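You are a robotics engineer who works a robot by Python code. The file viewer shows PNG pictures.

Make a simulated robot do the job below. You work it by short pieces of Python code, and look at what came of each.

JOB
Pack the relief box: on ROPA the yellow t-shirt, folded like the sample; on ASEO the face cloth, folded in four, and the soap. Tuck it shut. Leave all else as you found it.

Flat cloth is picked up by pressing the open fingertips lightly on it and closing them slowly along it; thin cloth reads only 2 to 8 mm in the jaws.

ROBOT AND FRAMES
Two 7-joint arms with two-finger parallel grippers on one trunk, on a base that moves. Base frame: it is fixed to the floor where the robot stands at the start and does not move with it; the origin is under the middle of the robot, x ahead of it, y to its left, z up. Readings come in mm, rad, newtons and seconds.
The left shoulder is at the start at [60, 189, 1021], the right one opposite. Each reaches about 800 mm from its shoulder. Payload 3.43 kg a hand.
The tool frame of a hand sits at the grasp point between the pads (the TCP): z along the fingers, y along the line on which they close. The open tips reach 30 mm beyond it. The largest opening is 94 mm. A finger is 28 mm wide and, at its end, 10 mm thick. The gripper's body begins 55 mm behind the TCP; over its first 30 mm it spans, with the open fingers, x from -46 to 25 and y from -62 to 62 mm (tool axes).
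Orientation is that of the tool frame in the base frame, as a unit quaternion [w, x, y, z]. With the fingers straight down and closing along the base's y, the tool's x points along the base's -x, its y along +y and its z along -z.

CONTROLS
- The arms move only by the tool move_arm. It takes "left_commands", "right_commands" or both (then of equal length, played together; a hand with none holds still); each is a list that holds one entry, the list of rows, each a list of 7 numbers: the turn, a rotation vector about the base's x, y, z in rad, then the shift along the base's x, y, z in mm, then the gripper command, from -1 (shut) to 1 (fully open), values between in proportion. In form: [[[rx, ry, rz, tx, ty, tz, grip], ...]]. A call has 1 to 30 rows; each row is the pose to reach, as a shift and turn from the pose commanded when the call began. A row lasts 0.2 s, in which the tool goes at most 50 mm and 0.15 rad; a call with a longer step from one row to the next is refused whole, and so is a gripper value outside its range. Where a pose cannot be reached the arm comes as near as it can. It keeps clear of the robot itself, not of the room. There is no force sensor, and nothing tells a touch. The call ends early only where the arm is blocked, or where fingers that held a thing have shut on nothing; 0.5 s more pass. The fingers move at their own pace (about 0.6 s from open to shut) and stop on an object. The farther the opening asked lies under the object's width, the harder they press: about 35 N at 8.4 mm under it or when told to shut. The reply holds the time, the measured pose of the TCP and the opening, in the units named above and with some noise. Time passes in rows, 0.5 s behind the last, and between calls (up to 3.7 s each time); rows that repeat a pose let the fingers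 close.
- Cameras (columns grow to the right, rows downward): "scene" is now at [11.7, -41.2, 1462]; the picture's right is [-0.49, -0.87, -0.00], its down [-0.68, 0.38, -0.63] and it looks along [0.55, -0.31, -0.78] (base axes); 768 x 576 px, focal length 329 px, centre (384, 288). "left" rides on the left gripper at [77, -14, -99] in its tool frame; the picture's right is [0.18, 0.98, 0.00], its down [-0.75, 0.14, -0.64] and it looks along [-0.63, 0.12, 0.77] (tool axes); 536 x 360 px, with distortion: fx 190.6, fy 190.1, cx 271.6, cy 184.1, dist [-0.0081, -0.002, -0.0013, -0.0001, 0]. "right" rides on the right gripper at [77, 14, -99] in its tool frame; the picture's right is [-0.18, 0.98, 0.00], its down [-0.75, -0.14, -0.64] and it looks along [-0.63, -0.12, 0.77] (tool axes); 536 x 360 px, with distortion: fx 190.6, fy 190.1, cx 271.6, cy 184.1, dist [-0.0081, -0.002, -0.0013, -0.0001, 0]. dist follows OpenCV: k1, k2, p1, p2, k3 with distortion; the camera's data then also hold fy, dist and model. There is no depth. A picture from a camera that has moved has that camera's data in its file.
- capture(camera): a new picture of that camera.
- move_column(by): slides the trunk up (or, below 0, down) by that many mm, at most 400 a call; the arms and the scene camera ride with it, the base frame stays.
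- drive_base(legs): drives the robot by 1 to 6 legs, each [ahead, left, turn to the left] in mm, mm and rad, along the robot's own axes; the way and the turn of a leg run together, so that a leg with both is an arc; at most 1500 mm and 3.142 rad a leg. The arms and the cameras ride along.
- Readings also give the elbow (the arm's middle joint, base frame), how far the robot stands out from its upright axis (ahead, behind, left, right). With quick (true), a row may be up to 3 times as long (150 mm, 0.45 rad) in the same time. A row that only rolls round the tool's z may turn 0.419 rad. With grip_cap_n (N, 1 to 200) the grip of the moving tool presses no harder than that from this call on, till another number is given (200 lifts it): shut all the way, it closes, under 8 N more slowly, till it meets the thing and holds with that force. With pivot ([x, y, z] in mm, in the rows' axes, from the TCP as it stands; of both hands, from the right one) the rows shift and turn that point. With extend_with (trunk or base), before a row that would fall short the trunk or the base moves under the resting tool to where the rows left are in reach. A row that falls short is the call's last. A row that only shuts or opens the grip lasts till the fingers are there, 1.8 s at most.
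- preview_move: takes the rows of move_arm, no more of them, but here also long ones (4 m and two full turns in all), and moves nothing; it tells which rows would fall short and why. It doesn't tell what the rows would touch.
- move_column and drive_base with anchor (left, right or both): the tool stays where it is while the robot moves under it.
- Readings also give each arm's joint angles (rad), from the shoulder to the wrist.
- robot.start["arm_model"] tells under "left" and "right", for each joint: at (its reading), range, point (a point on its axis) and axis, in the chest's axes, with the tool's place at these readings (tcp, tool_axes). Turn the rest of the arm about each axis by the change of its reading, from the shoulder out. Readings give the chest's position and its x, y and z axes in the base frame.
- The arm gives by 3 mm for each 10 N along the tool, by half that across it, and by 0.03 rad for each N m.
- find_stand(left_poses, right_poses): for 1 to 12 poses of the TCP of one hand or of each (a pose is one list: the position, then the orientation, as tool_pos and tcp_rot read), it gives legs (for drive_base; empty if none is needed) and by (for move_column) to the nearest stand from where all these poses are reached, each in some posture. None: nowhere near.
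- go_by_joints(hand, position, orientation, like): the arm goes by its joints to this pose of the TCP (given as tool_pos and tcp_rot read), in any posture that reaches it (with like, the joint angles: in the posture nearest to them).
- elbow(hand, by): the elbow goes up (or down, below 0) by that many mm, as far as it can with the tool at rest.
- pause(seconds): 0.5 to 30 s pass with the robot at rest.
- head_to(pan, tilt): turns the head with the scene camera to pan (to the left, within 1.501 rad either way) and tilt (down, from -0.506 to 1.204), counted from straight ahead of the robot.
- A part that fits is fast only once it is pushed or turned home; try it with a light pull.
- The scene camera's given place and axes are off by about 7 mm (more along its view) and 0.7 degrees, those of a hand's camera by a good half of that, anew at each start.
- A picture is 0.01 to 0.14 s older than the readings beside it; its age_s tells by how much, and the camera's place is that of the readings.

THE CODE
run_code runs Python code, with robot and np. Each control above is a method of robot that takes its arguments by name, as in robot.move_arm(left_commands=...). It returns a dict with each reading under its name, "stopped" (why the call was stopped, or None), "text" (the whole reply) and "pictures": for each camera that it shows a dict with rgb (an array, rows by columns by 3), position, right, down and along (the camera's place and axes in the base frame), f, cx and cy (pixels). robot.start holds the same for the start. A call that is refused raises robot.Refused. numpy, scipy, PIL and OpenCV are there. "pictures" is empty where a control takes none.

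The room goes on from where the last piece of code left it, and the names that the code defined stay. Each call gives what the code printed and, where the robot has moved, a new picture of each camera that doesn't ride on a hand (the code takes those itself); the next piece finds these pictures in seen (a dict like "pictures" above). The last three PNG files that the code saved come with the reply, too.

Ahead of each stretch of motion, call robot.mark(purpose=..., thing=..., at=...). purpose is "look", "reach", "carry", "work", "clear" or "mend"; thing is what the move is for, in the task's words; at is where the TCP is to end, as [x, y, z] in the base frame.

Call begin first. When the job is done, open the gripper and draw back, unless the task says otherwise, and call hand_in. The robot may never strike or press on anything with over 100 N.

Request:
begin()

```text
The code runs in /workdir/runs/start0.
time: 0.0
left_tool_pos: [347.7, -49.5, 979.6]
left_tcp_rot: [-0.001, -0.004, 1.0, -0.002]
left_finger_gap: 94.1
left_joint angles: [-0.688, 0.264, 0.096, 1.815, 0.005, 0.965, 0.693]
left_elbow: [160.1, 106.0, 1311.1]
right_tool_pos: [231.5, -340.8, 936.6]
right_tcp_rot: [-0.003, 0.001, 1.0, 0.003]
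right_finger_gap: 94.1
right_joint angles: [0.724, -0.15, 0.286, 2.325, 0.0, 0.689, -0.724]
right_elbow: [84.2, -209.8, 1330.9]
trunk travel left (down, up): [-593.0, 397.0]
robot x, y, heading: [-0.0, 0.2, 0.0]
stands out: [400.0, 230.0, 280.0, 400.0]
chest position: [0.5, -0.8, 1020.8]
chest axes: [[1.0, 0.0, -0.0006], [0.0, 1.0, 0.0009], [0.0006, -0.0009, 1.0]]
head pan, tilt: [-0.513, 0.888]
at 0 s; pictures: scene
```

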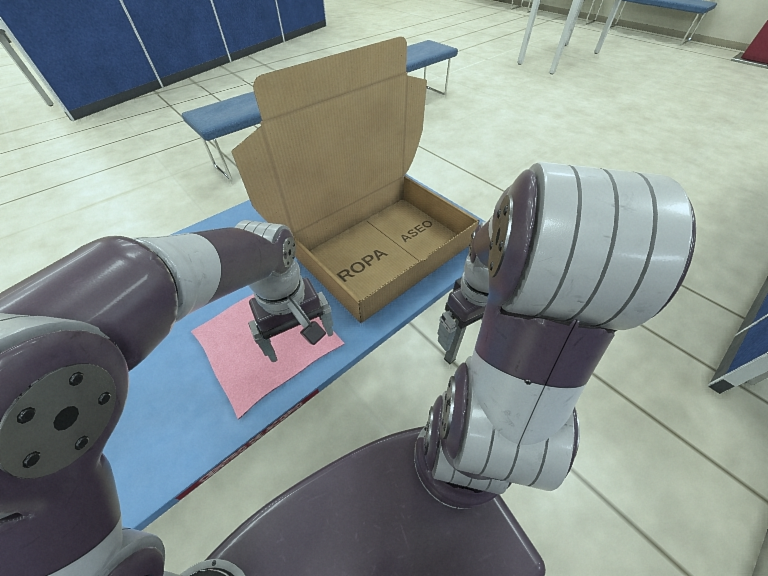

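```python
import json
from PIL import Image
s=robot.start
for k,v in s.items():
    if k not in('pictures','text'): print(k,v)
print(s['pictures'].keys())
for c in ['left','right']:
    r=robot.capture(camera=c)
    p=r['pictures'][c]
    print({k:v for k,v in p.items() if k!='rgb'})
    Image.fromarray(p['rgb']).resize((1072,720),Image.LANCZOS).save(c+'.png')
p=s['pictures']['scene'];print({k:v for k,v in p.items() if k!='rgb'})
Image.fromarray(p['rgb']).resize((1536,1152),Image.LANCZOS).save('s.png')
print([m for m in dir(robot) if not m.startswith('_')])
```

```text
stopped None
time 0.0
left_tool_pos [347.7, -49.5, 979.6]
left_tcp_rot [-0.001, -0.004, 1.0, -0.002]
left_finger_gap 94.1
left_joint angles [-0.688, 0.264, 0.096, 1.815, 0.005, 0.965, 0.693]
left_elbow [160.1, 106.0, 1311.1]
right_tool_pos [231.5, -340.8, 936.6]
right_tcp_rot [-0.003, 0.001, 1.0, 0.003]
right_finger_gap 94.1
right_joint angles [0.724, -0.15, 0.286, 2.325, 0.0, 0.689, -0.724]
right_elbow [84.2, -209.8, 1330.9]
trunk travel left (down, up) [-593.0, 397.0]
robot x, y, heading [-0.0, 0.2, 0.0]
stands out [400.0, 230.0, 280.0, 400.0]
chest position [0.5, -0.8, 1020.8]
chest axes [[1.0, 0.0, -0.0006], [0.0, 1.0, 0.0009], [0.0006, -0.0009, 1.0]]
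head pan, tilt [-0.513, 0.888]
arm_model {'left': {'at': [-0.68818, 0.26407, 0.09687, 1.81462, 0.00576, 0.96429, 0.69342], 'range': [[-2.25147, 2.25147], [-0.31416, 2.70526], [-0.45379, 1.65806], [0.03491, 2.56563], [-2.86234, 2.86234], [-2.00713, 0.95993], [-3.00197, 3.00197]], 'point': [[59.5, 189.7, -99.7], [59.4, 189.8, 0.3], [91.3, 163.6, 153.6], [159.6, 107.5, 289.9], [229.8, 49.7, 269.4], [346.8, -46.5, 164.9], [346.7, -46.9, 94.9]], 'axis': [[-0.0006, 0.0009, 1.0], [0.6352, 0.7724, -0.0003], [0.6352, 0.7724, -0.0003], [0.6352, 0.7724, -0.0003], [-0.6357, 0.5231, 0.5677], [0.6326, 0.7744, -0.0051], [0.0011, 0.0057, 1.0]], 'slides': [False, False, False, False, False, False, False], 'tcp': [346.6, -47.6, -40.1], 'tool_axes': [[-1.0, -0.0084, 0.0011], [-0.0084, 0.9999, -0.0057], [-0.0011, -0.0057, -1.0]]}, 'right': {'at': [0.72414, -0.1501, 0.28554, 2.32391, 0.00052, 0.68888, -0.72344], 'range': [[-2.25147, 2.25147], [-0.31416, 2.70526], [-0.45379, 1.65806], [0.03491, 2.56563], [-2.86234, 2.86234], [-2.00713, 0.95993], [-3.00197, 3.00197]], 'point': [[59.5, -188.0, -99.4], [59.4, -187.9, 0.6], [41.5, -172.0, 157.6], [83.2, -208.9, 310.2], [144.3, -262.9, 265.0], [231.3, -339.8, 122.4], [231.0, -339.6, 52.4]], 'axis': [[0.0006, -0.0009, -1.0], [0.6625, 0.7491, -0.0003], [0.6625, 0.7491, -0.0003], [0.6625, 0.7491, -0.0003], [0.4727, -0.4184, -0.7755], [0.6628, 0.7488, 0.0001], [-0.0042, 0.0038, -1.0]], 'slides': [False, False, False, False, False, False, False], 'tcp': [230.4, -339.1, -82.6], 'tool_axes': [[-1.0, 0.0011, 0.0042], [0.0011, 1.0, 0.0038], [-0.0042, 0.0038, -1.0]]}}
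dict_keys(['scene', 'right', 'left'])
{'position': array([ 270.1,  -63.4, 1080. ]), 'right': array([-0.1914,  0.9815, -0.0027]), 'down': array([0.7532, 0.1485, 0.6408]), 'along': array([ 0.6294,  0.1206, -0.7677]), 'f': 190.6, 'cx': 271.6, 'cy': 184.1, 'fy': 190.1, 'dist': array([-0.0081, -0.002 , -0.0013, -0.0001,  0.    ]), 'model': 'radial', 'age_s': 0.102}
{'position': array([ 155.3, -328.4, 1036.3]), 'right': array([0.1861, 0.9825, 0.0058]), 'down': array([ 0.756 , -0.1468,  0.638 ]), 'along': array([ 0.6276, -0.1143, -0.7701]), 'f': 190.6, 'cx': 271.6, 'cy': 184.1, 'fy': 190.1, 'dist': array([-0.0081, -0.002 , -0.0013, -0.0001,  0.    ]), 'model': 'radial', 'age_s': 0.1}
{'position': array([  11.7,  -41.2, 1462. ]), 'right': array([-4.905e-01, -8.714e-01, -5.000e-04]), 'down': array([-0.677 ,  0.3815, -0.6294]), 'along': array([ 0.5487, -0.3084, -0.7771]), 'f': 329.2, 'cx': 384.0, 'cy': 288.0, 'age_s': 0.096}
['Refused', 'start']
at 0 s; pictures: left.png, right.png, s.png
```

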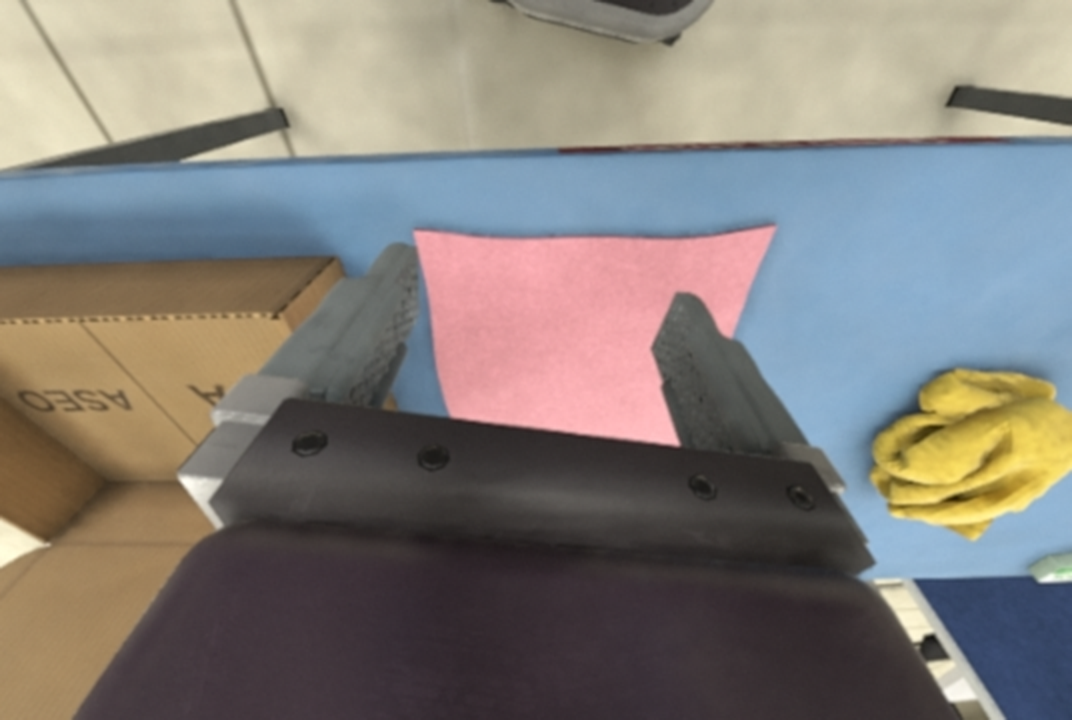

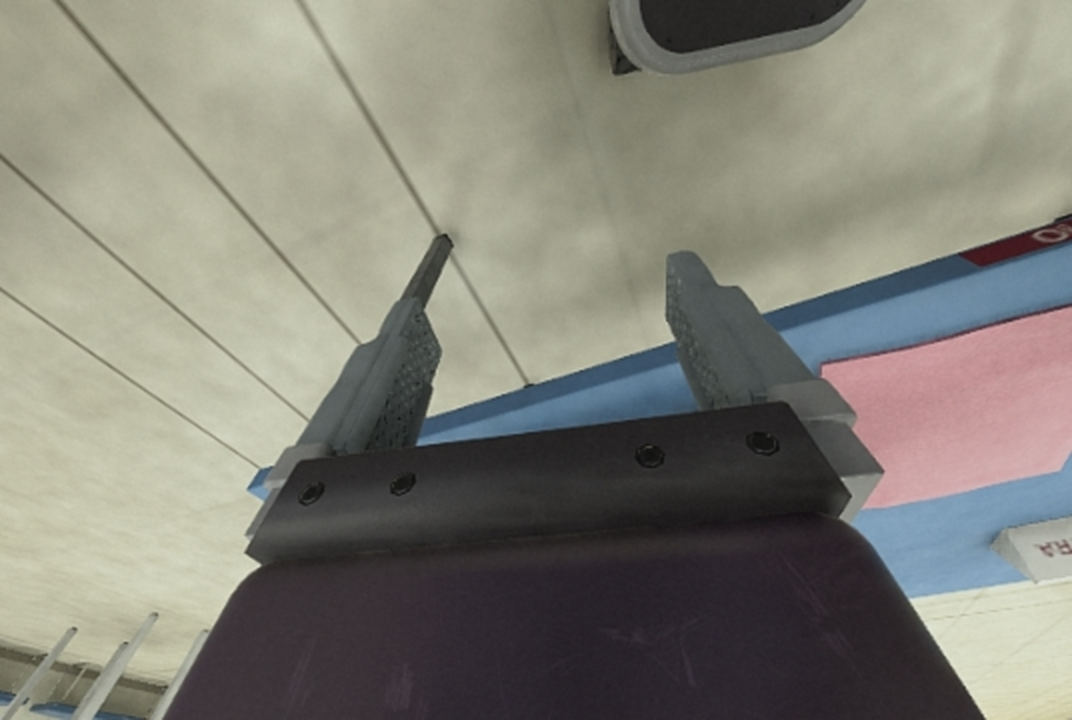

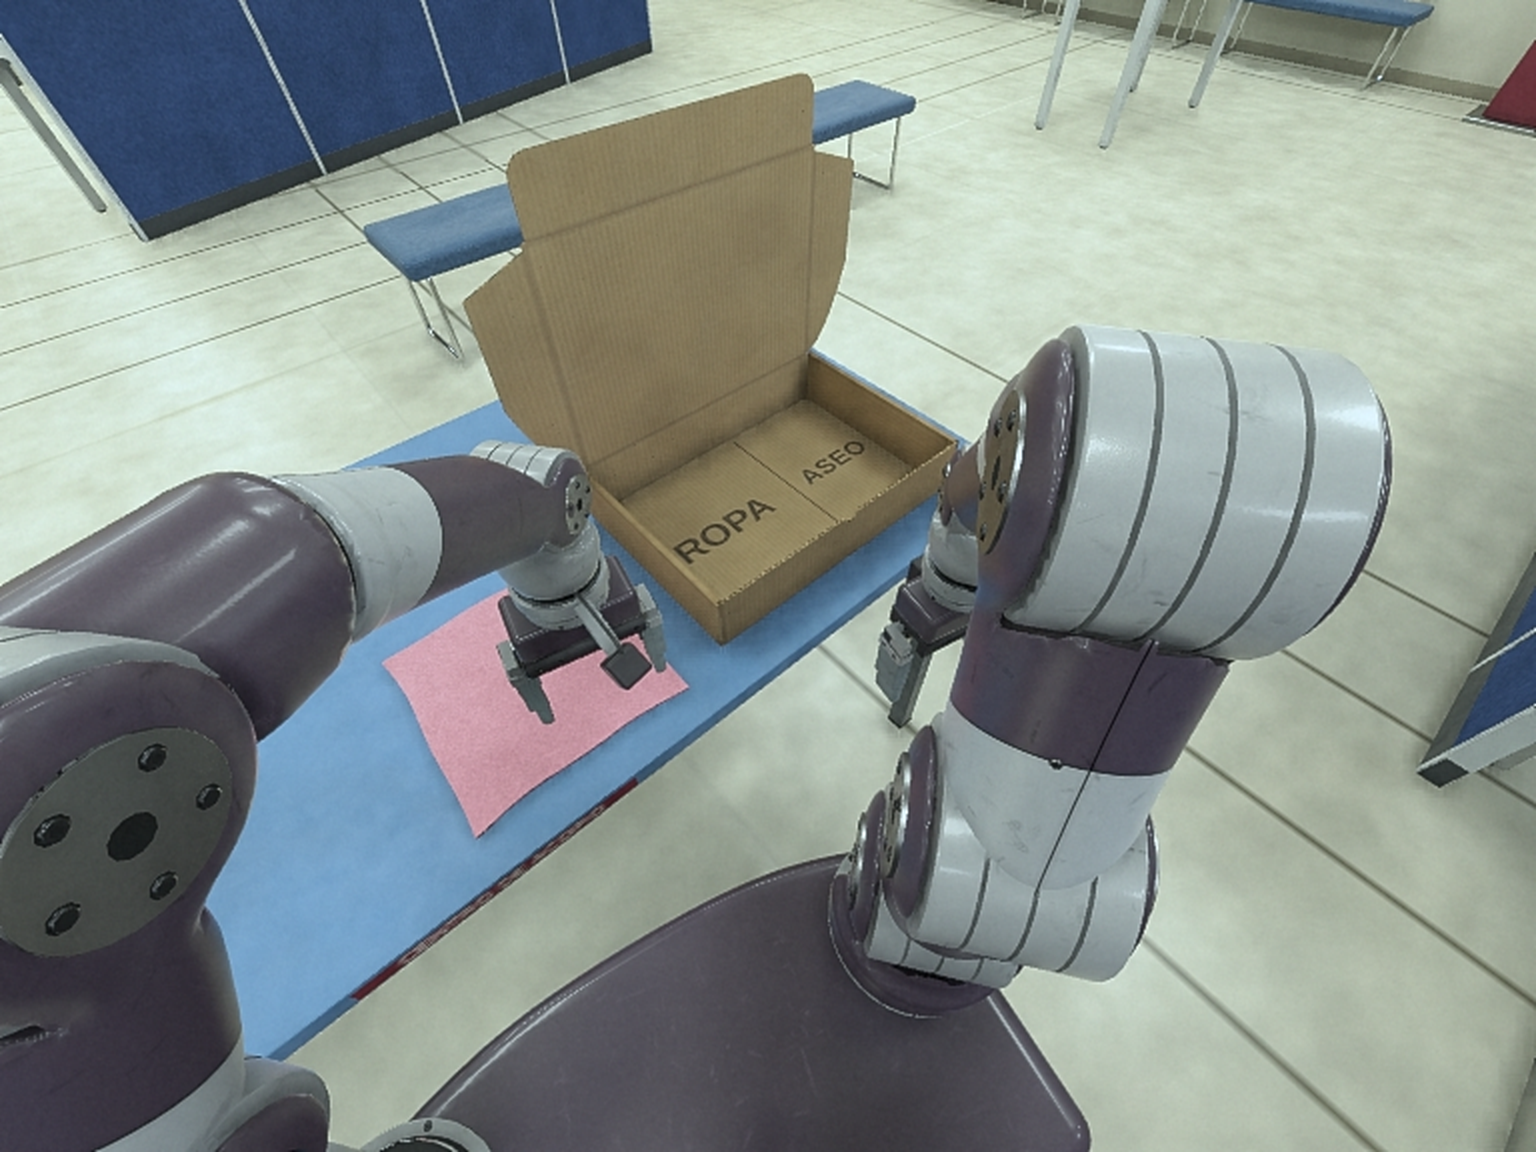

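```python
robot.mark(purpose="look",thing="table with t-shirt, sample and soap",at=[348,-50,980])
r=robot.head_to(pan=0.45,tilt=0.85)
print(r['text'])
def sv(p,name,sc=2):
    im=Image.fromarray(p['rgb']); im.resize((im.width*sc,im.height*sc),Image.LANCZOS).save(name)
print(r['pictures'].keys())
P1=robot.capture(camera='scene')['pictures']['scene']
sv(P1,'s.png')
```

```text
time: 1.6
left_tool_pos: [347.5, -49.3, 979.3]
left_tcp_rot: [-0.002, -0.004, 1.0, -0.002]
left_finger_gap: 94.1
left_joint angles: [-0.689, 0.264, 0.098, 1.815, 0.005, 0.965, 0.695]
left_elbow: [160.1, 106.0, 1311.1]
right_tool_pos: [231.2, -341.2, 936.8]
right_tcp_rot: [-0.003, 0.001, 1.0, 0.003]
right_finger_gap: 94.1
right_joint angles: [0.726, -0.15, 0.284, 2.323, 0.002, 0.691, -0.726]
right_elbow: [84.2, -209.8, 1330.9]
trunk travel left (down, up): [-593.0, 397.0]
robot x, y, heading: [-0.0, 0.2, 0.0]
stands out: [400.0, 230.0, 280.0, 400.0]
chest position: [0.5, -0.8, 1020.8]
chest axes: [[1.0, 0.0, -0.0006], [0.0, 1.0, 0.0009], [0.0006, -0.0009, 1.0]]
head pan, tilt: [0.449, 0.852]
dict_keys([])
at 2 s; pictures: scene, s.png
```

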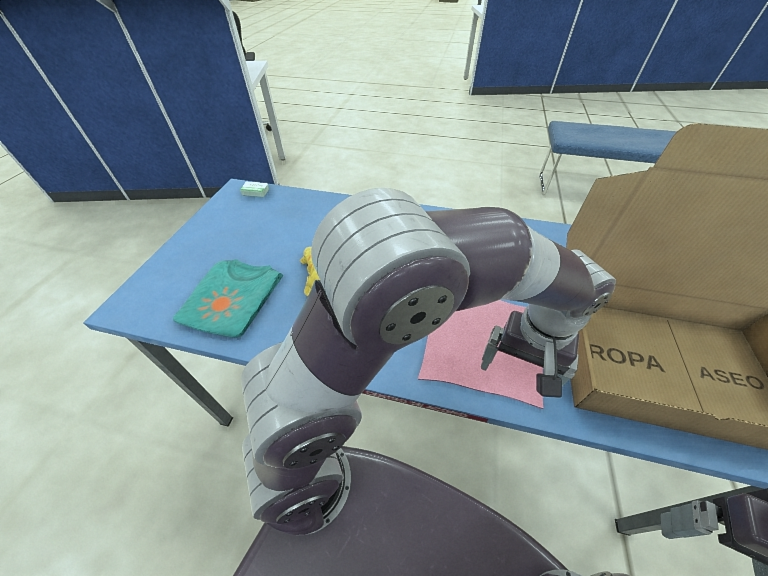

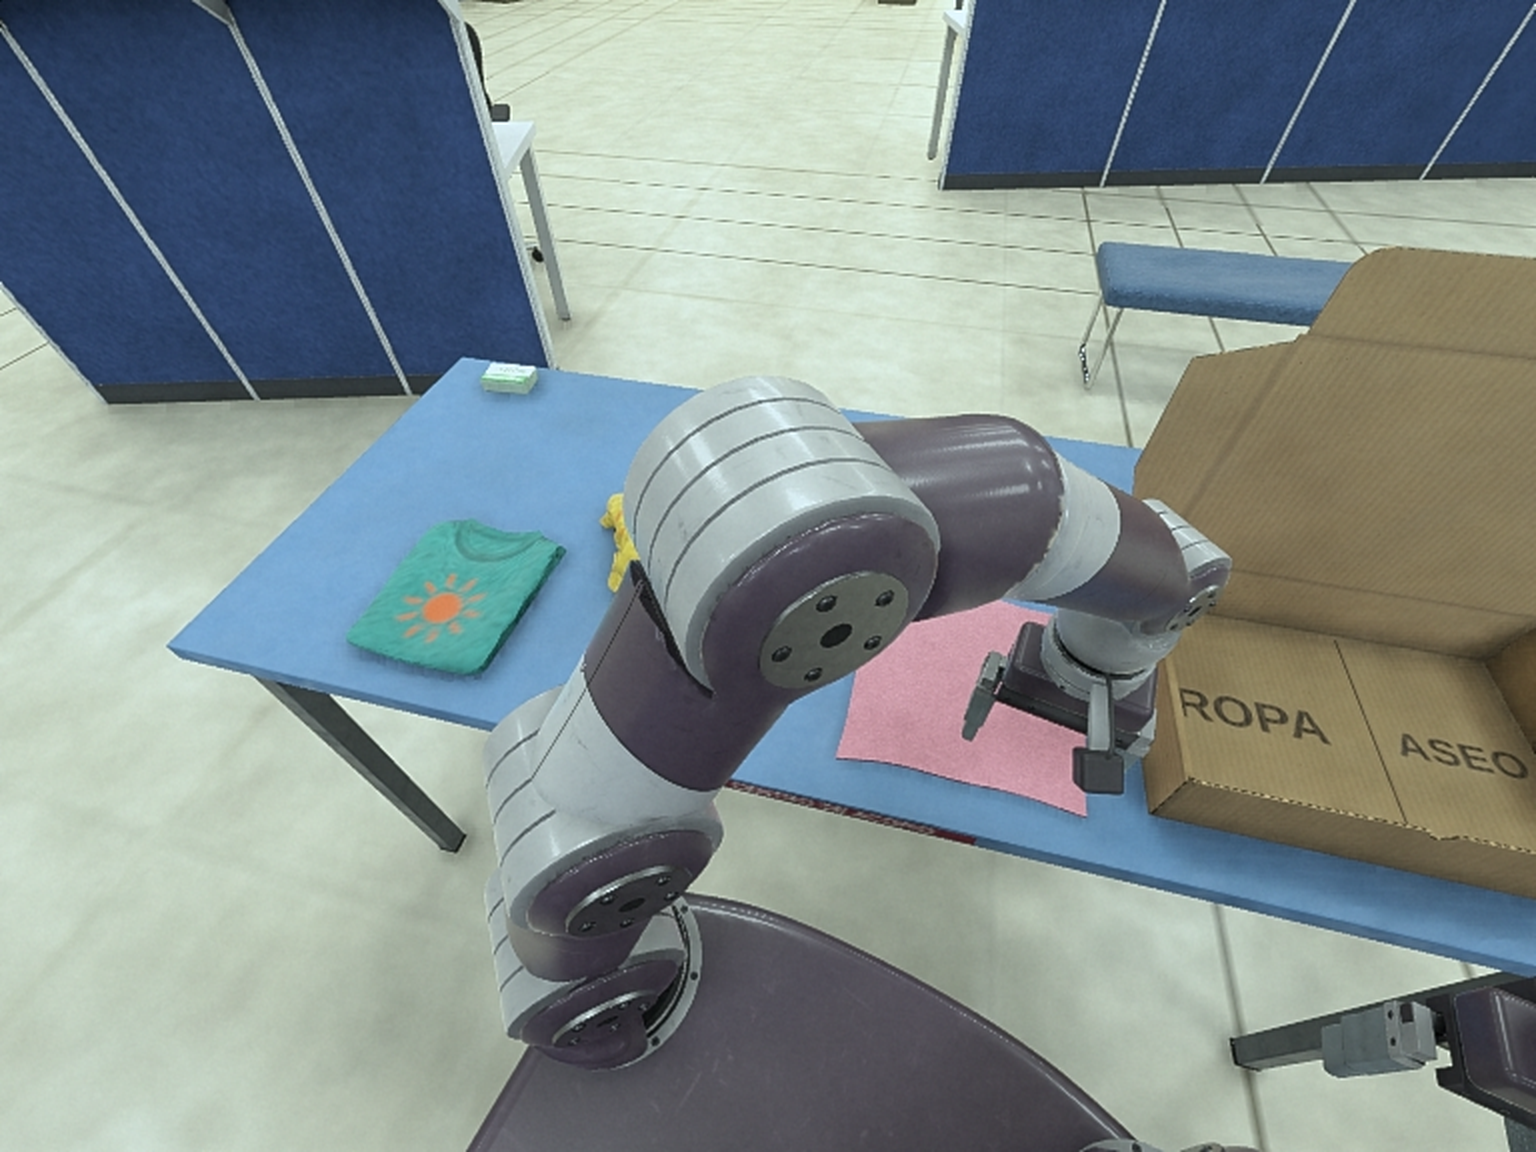

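```python
import cv2
from scipy.spatial.transform import Rotation as Rot
np.set_printoptions(precision=3,suppress=True,linewidth=150)
def ray(p,u,v):
    if 'dist' in p:
        K=np.array([[p['f'],0,p['cx']],[0,p['fy'],p['cy']],[0,0,1]])
        x,y=cv2.undistortPoints(np.array([[[u,v]]],float),K,np.array(p['dist'],float))[0,0]
    else: x,y=(u-p['cx'])/p['f'],(v-p['cy'])/p['f']
    d=np.array(p['along'])+x*np.array(p['right'])+y*np.array(p['down'])
    return np.array(p['position'],float),d/np.linalg.norm(d)
def onz(p,u,v,z):
    o,d=ray(p,u,v); return o+d*(z-o[2])/d[2]
def tri(*obs):
    A=np.zeros((3,3));b=np.zeros(3);rs=[ray(*o) for o in obs]
    for o,d in rs:
        M=np.eye(3)-np.outer(d,d);A+=M;b+=M@o
    X=np.linalg.solve(A,b)
    return X,[round(float(np.linalg.norm(np.cross(X-o,d))),1) for o,d in rs]
def proj(p,X):
    X=np.asarray(X,float);D=X-np.array(p['position'])
    z=D@np.array(p['along']);x=D@np.array(p['right'])/z;y=D@np.array(p['down'])/z
    if 'dist' in p:
        k1,k2,p1,p2,k3=p['dist'];r2=x*x+y*y;k=1+k1*r2+k2*r2*r2+k3*r2**3
        xd=x*k+2*p1*x*y+p2*(r2+2*x*x);yd=y*k+p1*(r2+2*y*y)+2*p2*x*y
        u=p['f']*xd+p['cx'];v=p['fy']*yd+p['cy']
        bad=(z<=0)|(r2>6)
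    else:
        u=p['f']*x+p['cx'];v=p['f']*y+p['cy'];bad=z<=0
    return np.stack([np.where(bad,-1e4,u),np.where(bad,-1e4,v)],-1)
def ortho(p,z,xr,yr,sc=1.0,name='o.png',grid=50):
    # picture up = +x, picture left = +y
    xs=np.arange(xr[1],xr[0],-1/sc);ys=np.arange(yr[1],yr[0],-1/sc)
    Y,X=np.meshgrid(ys,xs);uv=proj(p,np.stack([X,Y,np.full_like(X,z)],-1)).astype(np.float32)
    im=cv2.remap(p['rgb'],uv[...,0],uv[...,1],cv2.INTER_CUBIC)
    if grid:
        ov=im.copy()
        for x in range(int(np.ceil(xr[0]/grid))*grid,int(xr[1]),grid):
            r=int((xr[1]-x)*sc);cv2.line(ov,(0,r),(im.shape[1],r),(255,255,255),1)
        for y in range(int(np.ceil(yr[0]/grid))*grid,int(yr[1]),grid):
            c=int((yr[1]-y)*sc);cv2.line(ov,(c,0),(c,im.shape[0]),(255,255,255),1)
        im=cv2.addWeighted(im,0.75,ov,0.25,0)
        g2=grid if grid*sc>=45 else grid*2
        for x in range(int(np.ceil(xr[0]/g2))*g2,int(xr[1]),g2):
            cv2.putText(im,str(x),(2,int((xr[1]-x)*sc)+4),0,0.42,(255,0,0),1,cv2.LINE_AA)
        for y in range(int(np.ceil(yr[0]/g2))*g2,int(yr[1]),g2):
            cv2.putText(im,str(y),(int((yr[1]-y)*sc)-14,12),0,0.42,(255,0,0),1,cv2.LINE_AA)
    if name: Image.fromarray(im).save(name)
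    return im
def crop(p,u0,v0,u1,v1,sc=4,name='c.png',step=20):
    im=np.array(Image.fromarray(p['rgb'][v0:v1,u0:u1]).resize(((u1-u0)*sc,(v1-v0)*sc),Image.BICUBIC))
    if step:
      for u in range((u0//step+1)*step,u1,step):
        c=int((u-u0+.5)*sc);cv2.line(im,(c,0),(c,8),(255,0,0),1);cv2.putText(im,str(u),(c-12,20),0,0.4,(255,0,0),1,cv2.LINE_AA)
      for v in range((v0//step+1)*step,v1,step):
        c=int((v-v0+.5)*sc);cv2.line(im,(0,c),(8,c),(255,0,0),1);cv2.putText(im,str(v),(10,c+4),0,0.4,(255,0,0),1,cv2.LINE_AA)
    if name: Image.fromarray(im).save(name)
    return im
P0=robot.start['pictures']['scene']
L0=robot.capture(camera='left')['pictures']['left']
R0=robot.capture(camera='right')['pictures']['right']
print(tri((P0,344.5,343.5),(L0,207,114.5),(P1,543.5,408),(R0,410.5,182)))
print(tri((P0,238.5,418.5),(L0,388,112.5),(P1,418,379)))
print(tri((P0,361.5,322),(P1,574,406)))
print({k:v for k,v in P1.items() if k!='rgb'})
```

```text
(array([ 386.299, -142.948,  799.176]), [4.9, 5.0, 3.4, 0.7])
(array([325.644, 104.587, 821.538]), [4.6, 2.9, 1.8])
(array([ 451.721, -220.256,  743.431]), [2.4, 2.4])
{'position': array([  16.1,   34.9, 1465.2]), 'right': array([ 0.434, -0.901, -0.001]), 'down': array([-0.678, -0.326, -0.659]), 'along': array([ 0.594,  0.286, -0.752]), 'f': 329.2, 'cx': 384.0, 'cy': 288.0, 'age_s': 0.106}
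at 2 s; pictures: none, as the robot has not moved
```

```python
for z in (720,750,780,800,820):
    print(z,'NR',[onz(*o,z)[:2] for o in ((P0,344.5,343.5),(L0,207,114.5),(P1,543.5,408),(R0,410.5,182))])
    print(z,'NL',[onz(*o,z)[:2] for o in ((P0,238.5,418.5),(L0,388,112.5),(P1,418,379))])
ims=[ortho(p,780,(250,950),(-750,850),0.7,None) for p in (P0,P1,L0,R0)]
Image.fromarray(np.vstack(ims[:2])).save('a.png');Image.fromarray(np.vstack(ims[2:])).save('b.png')
```

```text
720 NR [array([ 426.257, -158.425]), array([ 419.953, -158.881]), array([ 433.779, -166.808]), array([464.679, -79.89 ])]
720 NL [array([371.08 , 123.609]), array([350.781, 174.167]), array([375.688, 117.41 ])]
750 NR [array([ 409.496, -153.686]), array([ 407.442, -150.92 ]), array([ 416.965, -158.688]), array([ 435.325, -103.493])]
750 NL [array([356.55 , 116.945]), array([344.037, 154.359]), array([361.212, 114.089])]
780 NR [array([ 392.735, -148.946]), array([ 394.93 , -142.959]), array([ 400.15 , -150.567]), array([ 405.972, -127.095])]
780 NL [array([342.02 , 110.282]), array([337.293, 134.55 ]), array([346.736, 110.767])]
800 NR [array([ 381.561, -145.787]), array([ 386.589, -137.651]), array([ 388.94 , -145.154]), array([ 386.403, -142.831])]
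800 NL [array([332.333, 105.84 ]), array([332.797, 121.345]), array([337.085, 108.552])]
820 NR [array([ 370.387, -142.627]), array([ 378.249, -132.344]), array([ 377.73, -139.74]), array([ 366.834, -158.566])]
820 NL [array([322.646, 101.397]), array([328.301, 108.139]), array([327.434, 106.338])]
at 2 s; pictures: a.png, b.png
```

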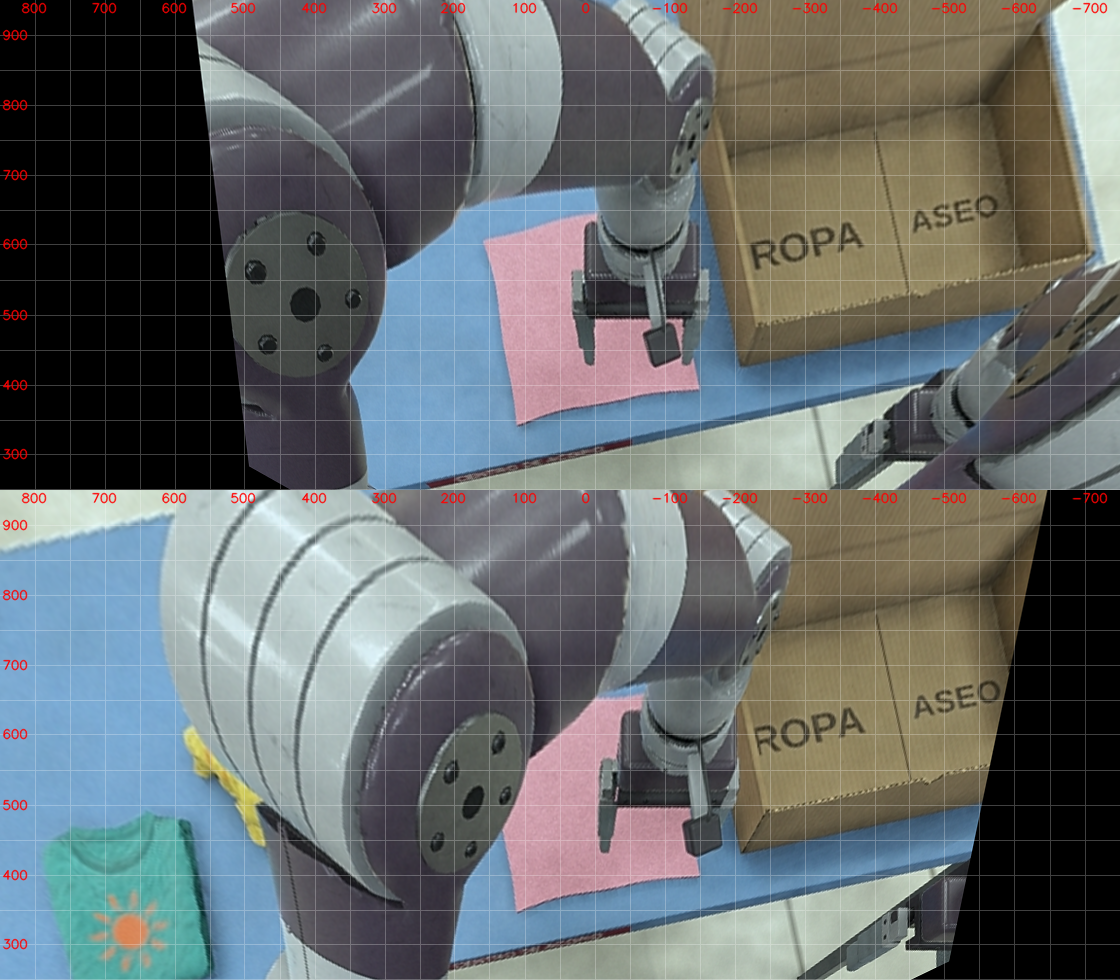

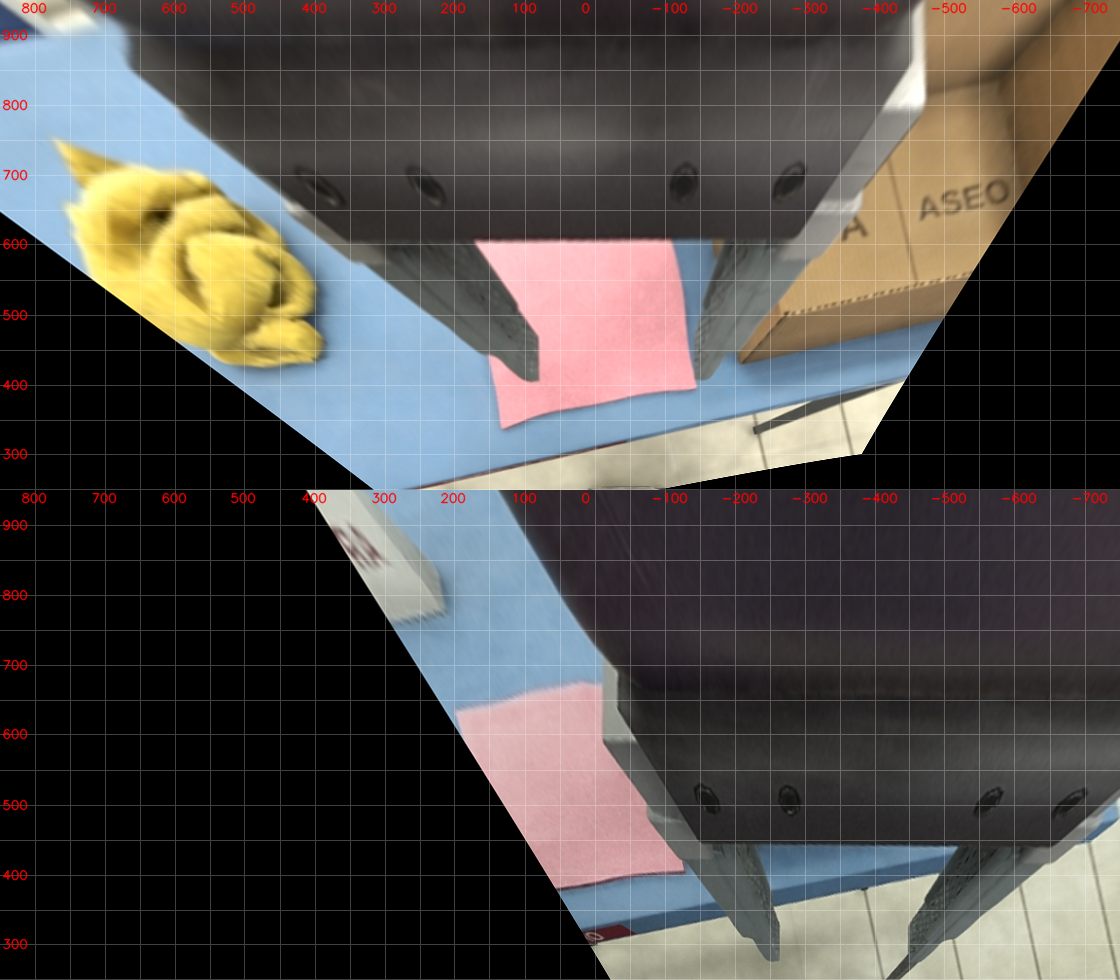

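```python
ZT=800
a=onz(P1,84,323,ZT);b=onz(P1,767,479,ZT);c=onz(P1,231,179,ZT);d=onz(P1,569,225,ZT)
print(a,b,c,d)
TH=np.arctan2(-(a-b)[0],(a-b)[1]);print(TH,np.arctan2(-(c-d)[0],(c-d)[1]),np.arctan2((c-a)[1],(c-a)[0]))
Rt=Rot.from_euler('z',TH).as_matrix()
T=lambda X:np.asarray(X)@Rt   # base->table
B=lambda X:np.asarray(X,float)@Rt.T
for n,x in dict(a=a,b=b,c=c,d=d,soap=onz(P1,255,191,ZT+10),s1=onz(P1,174,321,ZT+10),s2=onz(P1,241,337,ZT+10),s3=onz(P1,283,275,ZT+10),s4=onz(P1,222,261,ZT+10),
   clothNR=onz(P1,543.5,408,ZT),clothNL=onz(P1,418,379,ZT),clothFL=onz(P0,191,331,ZT),box=onz(P1,574,406,ZT),heap1=onz(L0,437,240,ZT+10),heap2=onz(L0,480,185,ZT+10),heap3=onz(L0,488,269,ZT),sign=onz(R0,495,272,ZT)).items(): print(n,T(x))
def tp(p):
    q=dict(p)
    for k in('position','right','down','along'): q[k]=T(np.array(p[k]))
    return q
ims=[ortho(tp(p),ZT,(200,1100),(-900,1000),0.7,None) for p in (P0,P1)]
Image.fromarray(np.vstack(ims[:2])).save('a.png')
```

```text
[118.319 904.161 800.   ] [ 428.849 -521.938  800.   ] [ 784.85  1048.897  800.   ] [1042.639 -132.405  800.   ]
0.2144009778378945 0.2148557550686358 0.21382899501368308
a [307.981 858.285 800.   ]
b [ 307.981 -601.231  800.   ]
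c [990.046 857.895 800.   ]
d [ 990.596 -351.208  800.   ]
soap [922.872 719.443 810.   ]
s1 [359.381 637.231 810.   ]
s2 [355.613 455.038 810.   ]
s3 [563.548 445.036 810.   ]
s4 [574.259 638.063 810.   ]
clothNR [ 349.152 -224.582  800.   ]
clothNL [352.463  34.348 800.   ]
clothFL [607.157  24.623 800.   ]
box [ 367.889 -285.499  800.   ]
heap1 [664.51  279.774 810.   ]
heap2 [486.18 265.63 810.  ]
heap3 [846.653 546.089 800.   ]
sign [796.597  11.624 800.   ]
at 2 s; pictures: a.png
```

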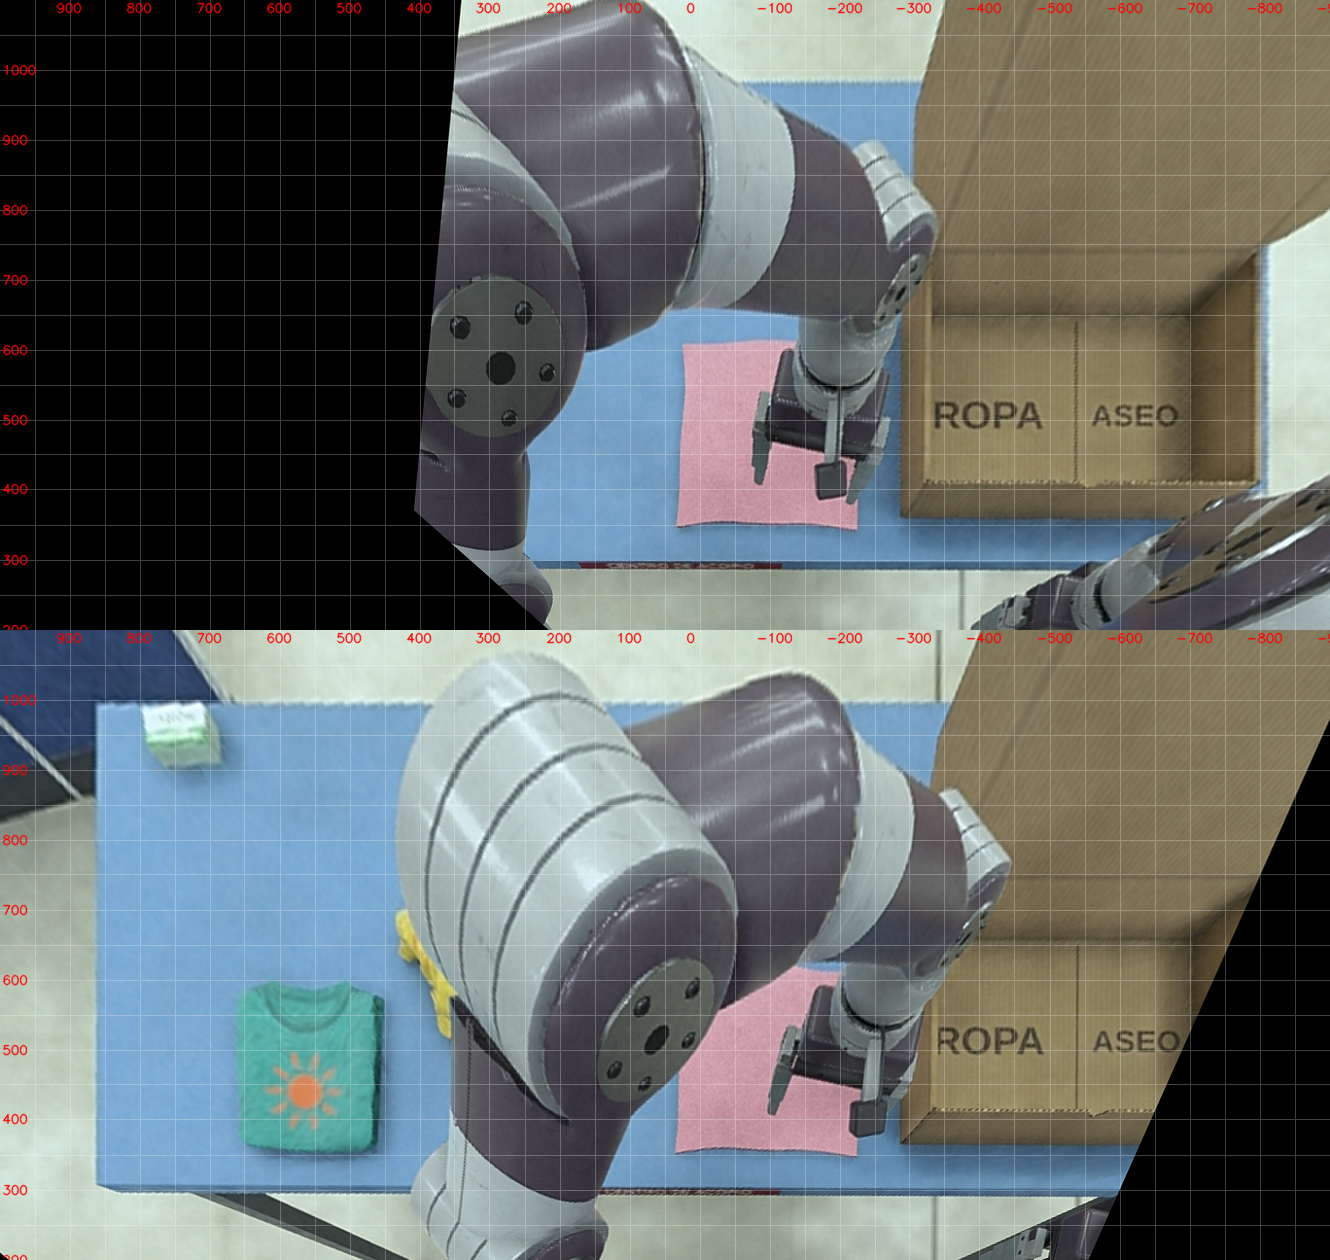

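```python
from scipy.optimize import least_squares
AM=robot.start['arm_model']
def fk(hand,q):
    m=AM[hand];R=np.eye(3);t=np.zeros(3);pts=[]
    for i in range(7):
        p=np.array(m['point'][i]);a=np.array(m['axis'][i]);a=a/np.linalg.norm(a)
        pts.append(R@p+t)
        Ri=Rot.from_rotvec(a*(q[i]-m['at'][i])).as_matrix()
        t=R@(p-Ri@p)+t;R=R@Ri
    return R@np.array(m['tcp'])+t,R@np.array(m['tool_axes']).T,np.array(pts)
def ik(hand,pos,Rm,q0=None):
    m=AM[hand];lo,hi=np.array(m['range']).T
    q0=np.clip(np.array(m['at'] if q0 is None else q0),lo+1e-3,hi-1e-3)
    def f(q):
        p,R,_=fk(hand,q)
        return np.r_[p-pos,300*Rot.from_matrix(R@Rm.T).as_rotvec(),0.05*(q-q0)]
    s=least_squares(f,q0,bounds=(lo,hi));e=f(s.x)
    return s.x,np.linalg.norm(e[:3]),np.linalg.norm(e[3:6])/300
DOWN=np.diag([-1.,1,-1])
def ori(yaw=0,pitch=0,roll=0):
    # degrees. pitch>0: fingers point forward (+x); roll>0: fingers point to +y; yaw about the fingers first
    return (Rot.from_euler('x',roll,degrees=True)*Rot.from_euler('y',-pitch,degrees=True)*Rot.from_euler('z',yaw,degrees=True)).as_matrix()@DOWN
for cz in (1021,1100,1180):
  for pitch in (-20,0,20,40):
    ok=[x for x in range(160,860,20) if ik('left',np.array([x,130,830-cz]),ori(0,pitch))[1]<1]
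    print(cz,pitch,ok[0] if ok else None,ok[-1] if ok else None)
for z in (900,930): print([onz(P1,u,v,z) for u,v in((350,448),(440,468),(500,510),(560,565))],[onz(P0,u,v,z) for u,v in((420,428),(330,462),(260,510))])
print(tri((L0,335,21),(R0,330,37)))
for z in (100,200,300): print(onz(L0,290,17,z),onz(L0,335,21,z),onz(R0,330,37,z),onz(R0,390,28,z))
```

```text
1021 -20 160 420
1021 0 160 580
1021 20 240 700
1021 40 300 780
1100 -20 160 460
1100 0 160 600
1100 20 180 700
1100 40 220 760
1180 -20 160 480
1180 0 160 620
1180 20 160 700
1180 40 200 740
[array([131.631, 151.582, 900.   ]), array([166.75 ,  12.161, 900.   ]), array([152.622, -83.404, 900.   ]), array([ 126.303, -167.946,  900.   ])] [array([ 123.125, -171.074,  900.   ]), array([149.113, -22.875, 900.   ]), array([141.242,  88.429, 900.   ])]
[array([125.499, 145.388, 930.   ]), array([158.754,  13.368, 930.   ]), array([145.376, -77.124, 930.   ]), array([ 120.453, -157.179,  930.   ])] [array([ 117.177, -164.141,  930.   ]), array([141.778, -23.854, 930.   ]), array([134.327,  81.509, 930.   ])]
(array([217.981, -12.217, 298.396]), [135.6, 135.6])
[229.561  -0.14  100.   ] [206.898 175.789 100.   ] [ 227.062 -104.023  100.   ] [240.611 123.066 100.   ]
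[233.678  -6.597 200.   ] [213.328 151.377 200.   ] [ 219.367 -128.036  200.   ] [231.47   74.805 200.   ]
[237.795 -13.053 300.   ] [219.758 126.965 300.   ] [ 211.673 -152.048  300.   ] [222.328  26.544 300.   ]
at 2 s; pictures: none, as the robot has not moved
```

```python
from scipy.interpolate import PchipInterpolator
from scipy.spatial.transform import Slerp
ST={'last':robot.start}
CMD={}
def meas(h,r=None):
    r=r or ST['last'];q=r[h+'_tcp_rot']
    return T(np.array(r[h+'_tool_pos'],float)),Rt.T@Rot.from_quat([q[1],q[2],q[3],q[0]]).as_matrix()
def sync(r,hands=('left','right')):
    ST['last']=r
    for h in hands:
        p,R=meas(h,r);CMD[h]=[p,R,CMD[h][2] if h in CMD else 94.]
def show(r=None):
    r=r or ST['last']
    print('t',r['time'],'stopped',r['stopped'],'chest',T(np.array(r['chest position'])),'hd',r['robot x, y, heading'][2]-TH)
    for h in('left','right'):
        p,R=meas(h,r)
        print(' ',h,p.round(1),'err',(p-CMD[h][0]).round(1),'rot err %.3f'%np.linalg.norm(Rot.from_matrix(R@CMD[h][1].T).as_rotvec()),'gap',r[h+'_finger_gap'],'q',r[h+'_joint angles'])
def mark(purpose,thing,at): robot.mark(purpose=purpose,thing=thing,at=[float(round(x,1)) for x in B(at)])
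def plan(L=None,R=None,v=200,w=0.65,ease=True,maxd=49,maxa=0.147):
    K={h:k for h,k in(('left',L),('right',R)) if k}
    n=len(next(iter(K.values())));F={}
    for h,k in K.items():
        f=[list(CMD[h])]
        for e in k:
            e=list(e)+[None]*(3-len(e))
            f.append([f[-1][0] if e[0] is None else np.array(e[0],float),f[-1][1] if e[1] is None else e[1],f[-1][2] if e[2] is None else e[2]])
        F[h]=f
    vs=np.broadcast_to(v,(n,))
    dt=[max(0.15,*[max(np.linalg.norm(f[i+1][0]-f[i][0])/vs[i],np.linalg.norm(Rot.from_matrix(f[i+1][1]@f[i][1].T).as_rotvec())/w) for f in F.values()]) for i in range(n)]
    tk=np.r_[0,np.cumsum(dt)];N=max(1,int(np.ceil(tk[-1]/0.2)))
    while True:
        s=np.arange(N+1)/N
        if ease and N>3:
            wv=np.ones(N);wv[0]=0.55;wv[-1]=0.45;s=np.r_[0,np.cumsum(wv)]/wv.sum()
        ts=np.clip(s*tk[-1],0,tk[-1]);out={};ok=True
        for h,f in F.items():
            P=PchipInterpolator(tk,np.array([x[0] for x in f]))(ts)
            Rs=Slerp(tk,Rot.from_matrix(np.array([x[1] for x in f])))(ts)
            g=np.interp(ts,tk,[x[2] for x in f])
            if np.linalg.norm(np.diff(P,axis=0),axis=1).max()>maxd or (Rs[1:]*Rs[:-1].inv()).magnitude().max()>maxa: ok=False
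            out[h]=[(P[i],Rs[i].as_matrix(),g[i]) for i in range(1,N+1)]
        if ok: return out
        N+=1
def rows_of(h,seq):
    p0,R0_,_=CMD[h]
    return [[[float(x) for x in np.r_[B(Rot.from_matrix(R@R0_.T).as_rotvec()),B(p-p0),np.clip(g/47-1,-1,1)]] for p,R,g in seq]]
def play(out,quiet=False,**kw):
    N=len(next(iter(out.values())));nc=int(np.ceil(N/30));ch=int(np.ceil(N/nc))
    for i in range(0,N,ch):
        r=robot.move_arm(**{h+'_commands':rows_of(h,s[i:i+ch]) for h,s in out.items()},**kw)
        ST['last']=r
        for h,s in out.items(): CMD[h]=list(s[i:i+ch][-1])
        if r['stopped'] or 'short' in r['text']:
            print('!!',r['text']);show(r);sync(r,list(out));raise RuntimeError('stopped')
    if not quiet: show(r)
    return r
def go(L=None,R=None,v=200,w=0.65,quiet=False,**kw): return play(plan(L,R,v,w),quiet,**kw)
def prev(out):
    N=len(next(iter(out.values())));idx=np.unique(np.linspace(0,N-1,min(N,30)).round().astype(int))
    r=robot.preview_move(**{h+'_commands':rows_of(h,[s[i] for i in idx]) for h,s in out.items()});print(N,'rows:',r['text'])
def cap(c): return tp(robot.capture(camera=c)['pictures'][c])
def drive_to(x,y,hd=0,**kw):
    r=ST['last'];rx,ry,rh=r['robot x, y, heading']
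    d=B([x,y,0])[:2]-np.array([rx,ry]);dh=TH+hd-rh
    # undo the arc
    a=rh+dh/2;k=1 if abs(dh)<1e-4 else (dh/2)/np.sin(dh/2)
    leg=[float(k*(d[0]*np.cos(a)+d[1]*np.sin(a))),float(k*(-d[0]*np.sin(a)+d[1]*np.cos(a))),float(dh)]
    r=robot.drive_base(legs=[leg],**kw);sync(r);show(r);return r
sync(r)
mark('reach','face cloth',[420,-230,1060])
r=robot.move_column(by=80);sync(r)
r=drive_to(75,-97);print(r['text'])
r=robot.head_to(pan=0,tilt=1.0);ST['last']=r
```

```text
t 4.9 stopped None chest [  75.328  -98.686 1100.4  ] hd -0.009400977837894509
  left [ 421.6 -150.6 1059.2] err [0. 0. 0.] rot err 0.000 gap 94.1 q [-0.689, 0.269, 0.089, 1.819, 0.005, 0.965, 0.695]
  right [ 303.2 -440.6 1016. ] err [0. 0. 0.] rot err 0.000 gap 94.1 q [0.724, -0.152, 0.291, 2.32, 0.002, 0.691, -0.724]
time: 4.9
left_tool_pos: [444.0, -57.5, 1059.2]
left_tcp_rot: [-0.002, -0.106, 0.994, -0.001]
left_finger_gap: 94.1
left_joint angles: [-0.689, 0.269, 0.089, 1.819, 0.005, 0.965, 0.695]
left_elbow: [227.9, 56.9, 1391.0]
right_tool_pos: [390.0, -366.0, 1016.0]
right_tcp_rot: [-0.004, -0.102, 0.995, 0.003]
right_finger_gap: 94.1
right_joint angles: [0.724, -0.152, 0.291, 2.32, 0.002, 0.691, -0.724]
right_elbow: [217.8, -268.2, 1410.0]
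trunk travel left (down, up): [-673.0, 317.0]
robot x, y, heading: [90.1, -78.6, 0.205]
stands out: [400.0, 260.0, 280.0, 400.0]
chest position: [94.6, -80.4, 1100.4]
chest axes: [[0.979, 0.2037, -0.0014], [-0.2037, 0.979, 0.0017], [0.0017, -0.0014, 1.0]]
head pan, tilt: [0.449, 0.852]
at 6 s; pictures: scene
```

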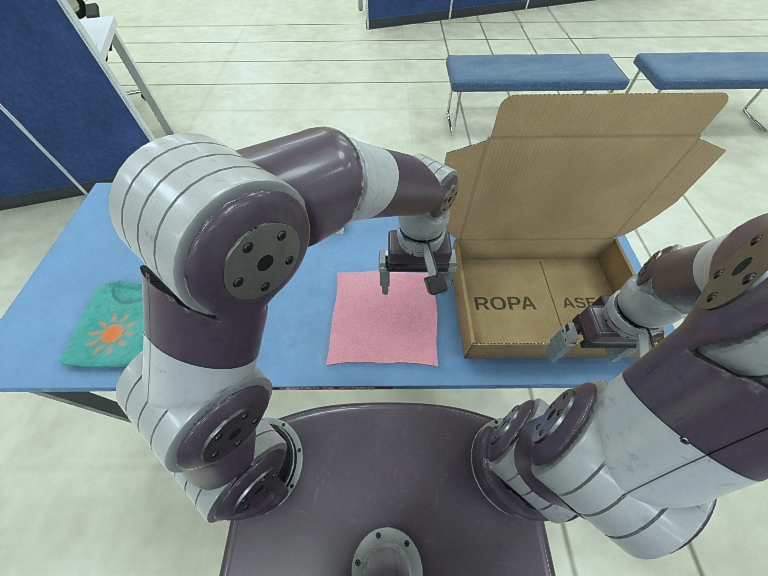

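```python
S2=cap('scene');L2=cap('left');R2=cap('right')
ims=[ortho(p,ZT,(280,900),(-760,200),1.0,None) for p in (S2,L2)]
Image.fromarray(np.vstack(ims)).save('a.png')
crop(S2,420,70,750,380,4,'b.png')
sv(R2,'c.png')
```

```text
at 6 s; pictures: a.png, b.png, c.png
```

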